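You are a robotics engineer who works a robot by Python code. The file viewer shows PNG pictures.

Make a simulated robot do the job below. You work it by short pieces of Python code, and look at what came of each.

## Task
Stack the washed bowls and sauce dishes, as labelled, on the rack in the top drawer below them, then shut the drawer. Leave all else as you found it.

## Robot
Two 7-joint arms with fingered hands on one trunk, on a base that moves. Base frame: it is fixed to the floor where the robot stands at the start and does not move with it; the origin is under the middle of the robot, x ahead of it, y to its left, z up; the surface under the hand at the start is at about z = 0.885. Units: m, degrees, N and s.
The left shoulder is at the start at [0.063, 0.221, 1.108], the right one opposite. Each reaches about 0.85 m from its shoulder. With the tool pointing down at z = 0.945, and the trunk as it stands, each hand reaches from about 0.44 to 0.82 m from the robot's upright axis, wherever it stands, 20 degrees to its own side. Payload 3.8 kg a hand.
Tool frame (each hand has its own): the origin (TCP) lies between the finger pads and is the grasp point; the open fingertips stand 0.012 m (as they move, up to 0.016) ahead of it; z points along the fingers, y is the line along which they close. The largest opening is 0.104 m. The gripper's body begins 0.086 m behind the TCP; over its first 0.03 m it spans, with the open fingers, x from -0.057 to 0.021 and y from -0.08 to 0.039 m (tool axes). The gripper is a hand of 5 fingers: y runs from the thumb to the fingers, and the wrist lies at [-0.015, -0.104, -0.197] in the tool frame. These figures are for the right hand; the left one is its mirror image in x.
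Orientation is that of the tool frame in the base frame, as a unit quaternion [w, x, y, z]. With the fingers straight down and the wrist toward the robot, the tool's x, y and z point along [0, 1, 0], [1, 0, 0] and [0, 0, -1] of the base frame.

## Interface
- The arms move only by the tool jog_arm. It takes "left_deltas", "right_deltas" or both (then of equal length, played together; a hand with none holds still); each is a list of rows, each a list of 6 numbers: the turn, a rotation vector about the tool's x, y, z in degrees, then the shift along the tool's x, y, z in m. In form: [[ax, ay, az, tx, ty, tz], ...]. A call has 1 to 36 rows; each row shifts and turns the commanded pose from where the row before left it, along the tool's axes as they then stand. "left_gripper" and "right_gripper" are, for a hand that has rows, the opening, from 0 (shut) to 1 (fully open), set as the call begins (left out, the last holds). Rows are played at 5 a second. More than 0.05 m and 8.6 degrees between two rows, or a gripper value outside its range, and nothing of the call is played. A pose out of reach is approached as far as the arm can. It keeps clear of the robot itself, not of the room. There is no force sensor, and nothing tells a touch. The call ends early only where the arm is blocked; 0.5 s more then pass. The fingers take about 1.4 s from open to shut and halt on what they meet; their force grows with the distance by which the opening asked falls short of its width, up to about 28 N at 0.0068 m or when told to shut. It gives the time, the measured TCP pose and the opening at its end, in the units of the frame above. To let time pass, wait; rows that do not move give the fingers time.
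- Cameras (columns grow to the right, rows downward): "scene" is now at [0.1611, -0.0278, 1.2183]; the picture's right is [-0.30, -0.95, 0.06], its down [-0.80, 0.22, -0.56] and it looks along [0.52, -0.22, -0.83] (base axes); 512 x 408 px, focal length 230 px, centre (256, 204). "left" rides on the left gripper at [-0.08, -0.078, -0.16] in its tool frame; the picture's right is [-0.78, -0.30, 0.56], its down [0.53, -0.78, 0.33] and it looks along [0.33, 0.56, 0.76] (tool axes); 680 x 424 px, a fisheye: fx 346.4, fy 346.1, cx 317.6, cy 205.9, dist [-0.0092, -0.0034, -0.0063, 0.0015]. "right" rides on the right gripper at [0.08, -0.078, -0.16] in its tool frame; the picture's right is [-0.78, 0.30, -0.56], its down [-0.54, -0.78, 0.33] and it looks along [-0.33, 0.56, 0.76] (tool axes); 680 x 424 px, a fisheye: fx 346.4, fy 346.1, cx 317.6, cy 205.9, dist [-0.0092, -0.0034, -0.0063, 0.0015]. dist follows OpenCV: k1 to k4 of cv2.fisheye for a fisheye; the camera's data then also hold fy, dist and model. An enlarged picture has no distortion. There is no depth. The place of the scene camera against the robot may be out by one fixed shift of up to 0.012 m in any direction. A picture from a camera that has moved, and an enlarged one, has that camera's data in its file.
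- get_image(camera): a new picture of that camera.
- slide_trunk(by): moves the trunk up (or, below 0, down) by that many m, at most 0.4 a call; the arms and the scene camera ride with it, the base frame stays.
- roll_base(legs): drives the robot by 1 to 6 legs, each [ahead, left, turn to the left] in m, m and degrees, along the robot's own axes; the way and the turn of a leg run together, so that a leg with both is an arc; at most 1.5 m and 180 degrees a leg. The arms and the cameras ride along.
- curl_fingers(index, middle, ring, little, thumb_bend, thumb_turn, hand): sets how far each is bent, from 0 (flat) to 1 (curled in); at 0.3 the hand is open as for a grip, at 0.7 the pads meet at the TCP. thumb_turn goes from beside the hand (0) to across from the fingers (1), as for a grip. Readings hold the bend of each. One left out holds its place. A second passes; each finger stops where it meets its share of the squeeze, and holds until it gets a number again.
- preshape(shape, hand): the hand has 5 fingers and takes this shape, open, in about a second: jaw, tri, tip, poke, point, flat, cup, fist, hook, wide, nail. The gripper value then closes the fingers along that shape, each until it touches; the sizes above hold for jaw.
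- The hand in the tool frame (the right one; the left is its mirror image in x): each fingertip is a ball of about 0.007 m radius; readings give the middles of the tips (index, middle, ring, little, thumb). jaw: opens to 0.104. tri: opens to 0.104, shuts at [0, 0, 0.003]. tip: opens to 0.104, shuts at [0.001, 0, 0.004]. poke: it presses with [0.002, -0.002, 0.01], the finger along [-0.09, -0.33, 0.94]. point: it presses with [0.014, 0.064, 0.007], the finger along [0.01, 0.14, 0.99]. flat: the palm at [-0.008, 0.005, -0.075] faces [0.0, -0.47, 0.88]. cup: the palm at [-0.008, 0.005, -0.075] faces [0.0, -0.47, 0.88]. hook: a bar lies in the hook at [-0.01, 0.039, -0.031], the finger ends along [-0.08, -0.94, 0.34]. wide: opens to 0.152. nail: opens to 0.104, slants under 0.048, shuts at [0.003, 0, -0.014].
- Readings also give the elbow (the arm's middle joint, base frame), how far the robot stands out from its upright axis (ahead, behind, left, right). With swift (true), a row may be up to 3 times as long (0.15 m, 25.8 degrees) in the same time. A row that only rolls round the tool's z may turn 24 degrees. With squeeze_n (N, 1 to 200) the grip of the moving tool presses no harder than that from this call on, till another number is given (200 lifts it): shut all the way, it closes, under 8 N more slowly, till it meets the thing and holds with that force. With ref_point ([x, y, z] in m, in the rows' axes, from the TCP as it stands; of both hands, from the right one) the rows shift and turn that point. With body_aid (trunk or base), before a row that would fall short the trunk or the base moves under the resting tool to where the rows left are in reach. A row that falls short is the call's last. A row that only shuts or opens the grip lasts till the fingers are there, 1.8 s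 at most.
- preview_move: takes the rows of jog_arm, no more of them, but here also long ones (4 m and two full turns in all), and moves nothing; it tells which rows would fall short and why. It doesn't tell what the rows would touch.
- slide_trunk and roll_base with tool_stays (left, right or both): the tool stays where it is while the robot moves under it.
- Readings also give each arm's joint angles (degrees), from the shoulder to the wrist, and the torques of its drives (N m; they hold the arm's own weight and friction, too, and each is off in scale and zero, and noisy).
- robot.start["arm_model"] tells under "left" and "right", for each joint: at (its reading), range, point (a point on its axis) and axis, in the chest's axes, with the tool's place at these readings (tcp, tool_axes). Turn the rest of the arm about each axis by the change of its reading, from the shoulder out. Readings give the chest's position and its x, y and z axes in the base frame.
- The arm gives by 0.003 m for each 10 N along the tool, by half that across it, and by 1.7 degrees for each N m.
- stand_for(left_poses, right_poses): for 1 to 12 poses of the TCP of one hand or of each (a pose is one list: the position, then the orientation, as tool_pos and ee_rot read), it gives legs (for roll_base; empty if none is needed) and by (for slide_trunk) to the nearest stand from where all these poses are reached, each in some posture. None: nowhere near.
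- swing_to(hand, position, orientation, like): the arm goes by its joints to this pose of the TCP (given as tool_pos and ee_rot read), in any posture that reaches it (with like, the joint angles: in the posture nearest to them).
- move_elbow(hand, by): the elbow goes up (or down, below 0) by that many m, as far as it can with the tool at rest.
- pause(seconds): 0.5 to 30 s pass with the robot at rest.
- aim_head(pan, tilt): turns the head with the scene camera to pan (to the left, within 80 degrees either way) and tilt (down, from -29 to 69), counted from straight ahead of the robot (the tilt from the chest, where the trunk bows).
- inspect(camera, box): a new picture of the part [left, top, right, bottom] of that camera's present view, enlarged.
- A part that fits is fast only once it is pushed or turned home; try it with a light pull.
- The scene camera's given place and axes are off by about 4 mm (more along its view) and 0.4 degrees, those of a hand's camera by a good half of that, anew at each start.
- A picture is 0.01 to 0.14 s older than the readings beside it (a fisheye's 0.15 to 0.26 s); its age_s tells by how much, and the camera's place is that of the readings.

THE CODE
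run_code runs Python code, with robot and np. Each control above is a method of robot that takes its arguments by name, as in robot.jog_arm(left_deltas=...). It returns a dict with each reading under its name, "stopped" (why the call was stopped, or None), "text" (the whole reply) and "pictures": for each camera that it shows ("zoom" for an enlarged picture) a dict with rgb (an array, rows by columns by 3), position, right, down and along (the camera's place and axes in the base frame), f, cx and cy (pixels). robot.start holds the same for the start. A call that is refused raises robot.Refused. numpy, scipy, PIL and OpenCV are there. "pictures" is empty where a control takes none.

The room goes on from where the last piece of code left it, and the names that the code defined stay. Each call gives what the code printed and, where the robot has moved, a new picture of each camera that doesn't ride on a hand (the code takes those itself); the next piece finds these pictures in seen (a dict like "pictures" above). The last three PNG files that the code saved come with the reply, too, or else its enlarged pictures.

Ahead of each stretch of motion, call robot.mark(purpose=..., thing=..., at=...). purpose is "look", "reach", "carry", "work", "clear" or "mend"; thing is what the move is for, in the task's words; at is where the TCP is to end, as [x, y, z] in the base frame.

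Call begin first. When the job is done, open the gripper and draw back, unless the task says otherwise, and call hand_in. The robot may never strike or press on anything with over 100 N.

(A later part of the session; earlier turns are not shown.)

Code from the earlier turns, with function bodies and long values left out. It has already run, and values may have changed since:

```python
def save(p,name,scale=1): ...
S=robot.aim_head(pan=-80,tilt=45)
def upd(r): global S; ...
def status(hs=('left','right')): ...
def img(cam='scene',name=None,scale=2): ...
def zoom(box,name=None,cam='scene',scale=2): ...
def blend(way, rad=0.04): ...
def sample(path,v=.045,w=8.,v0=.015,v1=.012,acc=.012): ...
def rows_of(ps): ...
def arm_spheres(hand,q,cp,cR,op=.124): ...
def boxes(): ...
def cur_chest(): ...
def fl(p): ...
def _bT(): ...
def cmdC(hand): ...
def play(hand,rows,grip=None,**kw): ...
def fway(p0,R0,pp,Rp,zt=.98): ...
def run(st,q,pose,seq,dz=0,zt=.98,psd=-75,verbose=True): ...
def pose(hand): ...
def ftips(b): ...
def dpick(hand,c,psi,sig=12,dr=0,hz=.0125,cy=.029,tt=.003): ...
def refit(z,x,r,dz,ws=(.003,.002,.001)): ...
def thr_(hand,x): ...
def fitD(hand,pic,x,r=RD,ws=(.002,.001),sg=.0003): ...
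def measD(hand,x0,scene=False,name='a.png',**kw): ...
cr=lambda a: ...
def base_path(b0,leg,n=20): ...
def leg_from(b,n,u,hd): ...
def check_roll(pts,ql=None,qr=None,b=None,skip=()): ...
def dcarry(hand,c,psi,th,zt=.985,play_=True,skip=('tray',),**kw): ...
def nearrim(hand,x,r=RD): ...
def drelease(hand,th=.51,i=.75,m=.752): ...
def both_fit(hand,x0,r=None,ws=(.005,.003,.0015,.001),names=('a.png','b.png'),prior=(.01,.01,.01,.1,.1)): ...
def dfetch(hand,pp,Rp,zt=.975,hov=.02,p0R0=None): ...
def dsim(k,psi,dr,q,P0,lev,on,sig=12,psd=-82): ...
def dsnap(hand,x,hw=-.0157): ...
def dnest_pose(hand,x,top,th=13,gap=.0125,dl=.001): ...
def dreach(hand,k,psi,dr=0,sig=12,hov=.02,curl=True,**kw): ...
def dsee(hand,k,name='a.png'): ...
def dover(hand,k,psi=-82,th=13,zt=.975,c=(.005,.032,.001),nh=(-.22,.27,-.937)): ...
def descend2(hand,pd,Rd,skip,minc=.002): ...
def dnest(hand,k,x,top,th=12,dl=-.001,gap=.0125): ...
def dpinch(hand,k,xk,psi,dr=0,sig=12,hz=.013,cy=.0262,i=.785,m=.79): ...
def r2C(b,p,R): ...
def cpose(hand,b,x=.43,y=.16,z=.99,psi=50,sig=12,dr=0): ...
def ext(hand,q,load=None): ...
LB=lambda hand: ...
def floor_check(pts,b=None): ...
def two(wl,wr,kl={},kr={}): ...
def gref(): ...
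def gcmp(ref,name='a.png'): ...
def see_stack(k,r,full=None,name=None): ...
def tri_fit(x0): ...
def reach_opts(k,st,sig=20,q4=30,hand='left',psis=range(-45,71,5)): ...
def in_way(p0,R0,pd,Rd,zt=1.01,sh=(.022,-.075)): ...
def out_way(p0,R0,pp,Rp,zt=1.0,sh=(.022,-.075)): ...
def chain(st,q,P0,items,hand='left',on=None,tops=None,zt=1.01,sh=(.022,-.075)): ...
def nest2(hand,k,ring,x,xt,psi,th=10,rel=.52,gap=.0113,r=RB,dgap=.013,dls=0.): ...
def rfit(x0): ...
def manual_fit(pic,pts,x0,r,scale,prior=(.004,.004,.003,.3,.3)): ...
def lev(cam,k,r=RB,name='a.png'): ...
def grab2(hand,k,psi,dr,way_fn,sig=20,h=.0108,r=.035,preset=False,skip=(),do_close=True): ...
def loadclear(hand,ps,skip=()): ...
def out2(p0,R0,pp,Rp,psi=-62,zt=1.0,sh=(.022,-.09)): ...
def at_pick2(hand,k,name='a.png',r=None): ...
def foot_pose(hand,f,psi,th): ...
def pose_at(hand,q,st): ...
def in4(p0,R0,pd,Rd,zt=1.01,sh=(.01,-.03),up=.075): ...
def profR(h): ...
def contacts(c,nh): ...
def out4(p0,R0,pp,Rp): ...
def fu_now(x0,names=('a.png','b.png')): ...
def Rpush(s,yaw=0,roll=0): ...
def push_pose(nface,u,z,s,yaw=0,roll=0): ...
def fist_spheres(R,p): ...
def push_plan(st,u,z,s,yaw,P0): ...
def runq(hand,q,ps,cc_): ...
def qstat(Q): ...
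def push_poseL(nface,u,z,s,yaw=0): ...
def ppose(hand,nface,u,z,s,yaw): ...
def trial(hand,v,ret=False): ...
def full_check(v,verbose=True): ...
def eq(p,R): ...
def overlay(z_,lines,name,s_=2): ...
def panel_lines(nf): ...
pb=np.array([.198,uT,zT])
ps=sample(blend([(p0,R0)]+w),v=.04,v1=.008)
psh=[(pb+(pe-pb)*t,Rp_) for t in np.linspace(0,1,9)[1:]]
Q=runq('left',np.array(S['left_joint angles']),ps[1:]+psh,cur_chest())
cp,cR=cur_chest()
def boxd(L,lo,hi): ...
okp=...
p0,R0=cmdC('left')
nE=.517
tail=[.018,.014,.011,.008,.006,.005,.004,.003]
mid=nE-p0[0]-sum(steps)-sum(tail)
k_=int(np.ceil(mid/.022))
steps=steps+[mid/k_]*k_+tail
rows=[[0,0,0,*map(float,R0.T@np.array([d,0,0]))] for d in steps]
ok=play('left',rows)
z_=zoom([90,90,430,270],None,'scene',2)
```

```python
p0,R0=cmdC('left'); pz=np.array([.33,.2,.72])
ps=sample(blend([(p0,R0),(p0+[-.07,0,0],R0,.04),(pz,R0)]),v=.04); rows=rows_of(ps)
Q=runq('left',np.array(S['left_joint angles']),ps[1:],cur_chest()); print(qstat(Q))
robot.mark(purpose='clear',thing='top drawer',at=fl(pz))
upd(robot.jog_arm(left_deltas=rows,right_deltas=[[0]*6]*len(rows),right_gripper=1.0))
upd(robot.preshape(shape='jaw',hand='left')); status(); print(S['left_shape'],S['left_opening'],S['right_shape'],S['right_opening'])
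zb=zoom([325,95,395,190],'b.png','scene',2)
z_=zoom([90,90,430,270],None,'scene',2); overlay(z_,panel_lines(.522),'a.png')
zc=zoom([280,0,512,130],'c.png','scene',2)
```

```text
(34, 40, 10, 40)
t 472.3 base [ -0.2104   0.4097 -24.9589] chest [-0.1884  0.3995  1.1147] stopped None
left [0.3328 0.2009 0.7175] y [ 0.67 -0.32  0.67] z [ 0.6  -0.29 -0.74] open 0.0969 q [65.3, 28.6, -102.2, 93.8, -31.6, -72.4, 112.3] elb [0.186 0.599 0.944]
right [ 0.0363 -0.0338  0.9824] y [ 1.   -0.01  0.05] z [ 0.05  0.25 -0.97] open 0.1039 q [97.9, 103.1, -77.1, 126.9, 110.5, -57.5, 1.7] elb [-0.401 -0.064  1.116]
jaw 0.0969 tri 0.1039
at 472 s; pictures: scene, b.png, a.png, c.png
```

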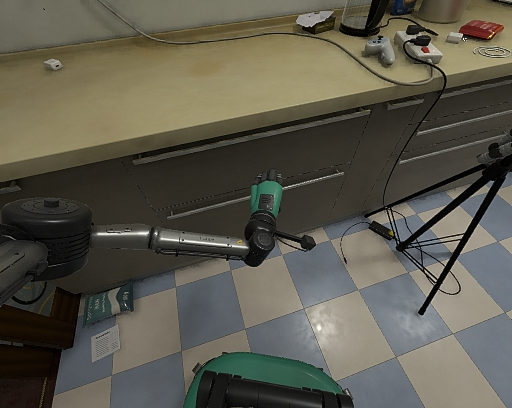

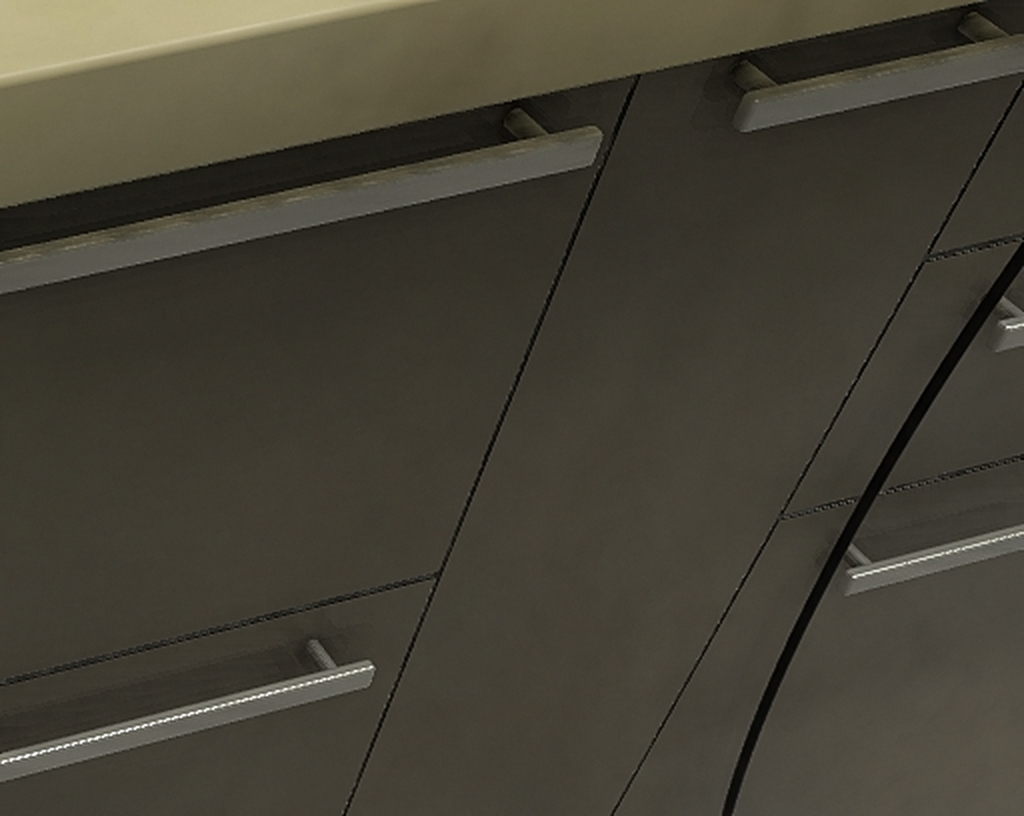

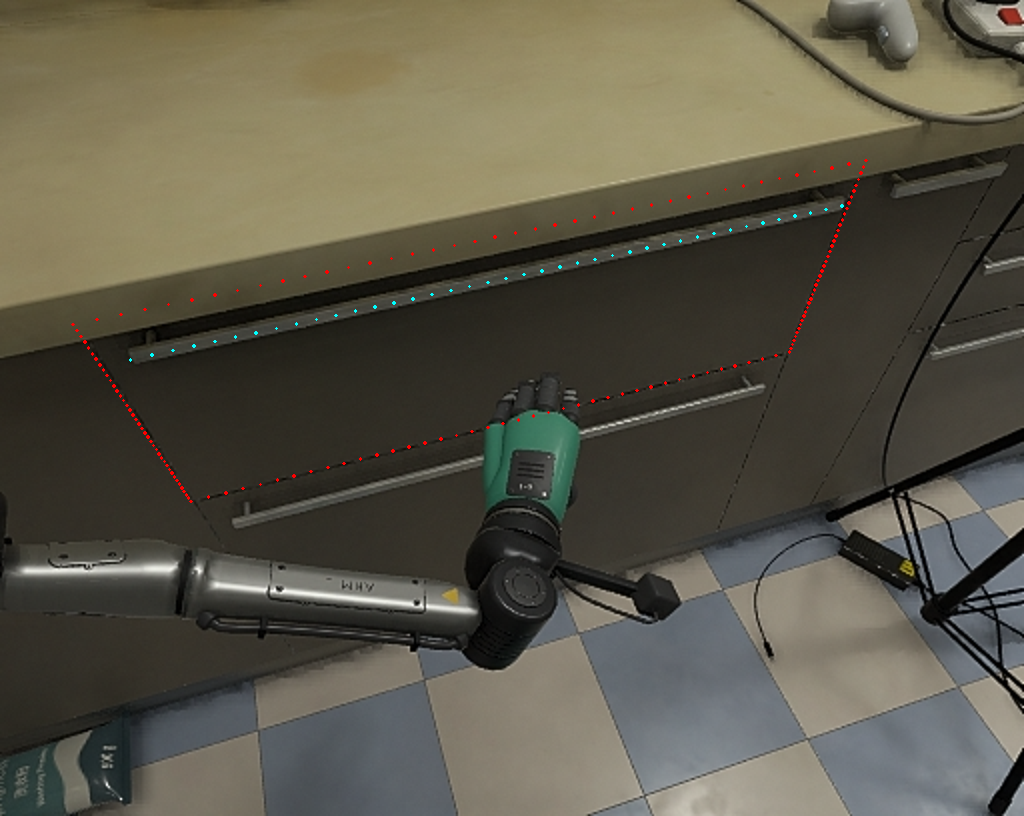

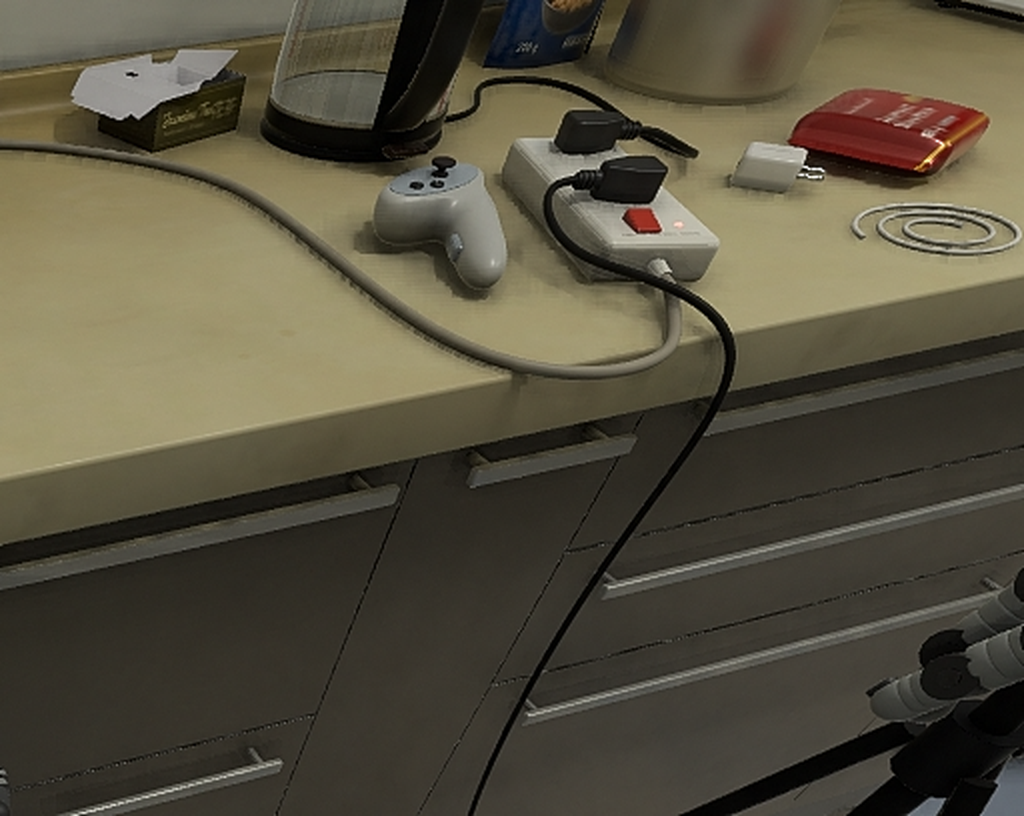

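Request:
hand_in()

```text
Handed in.
```

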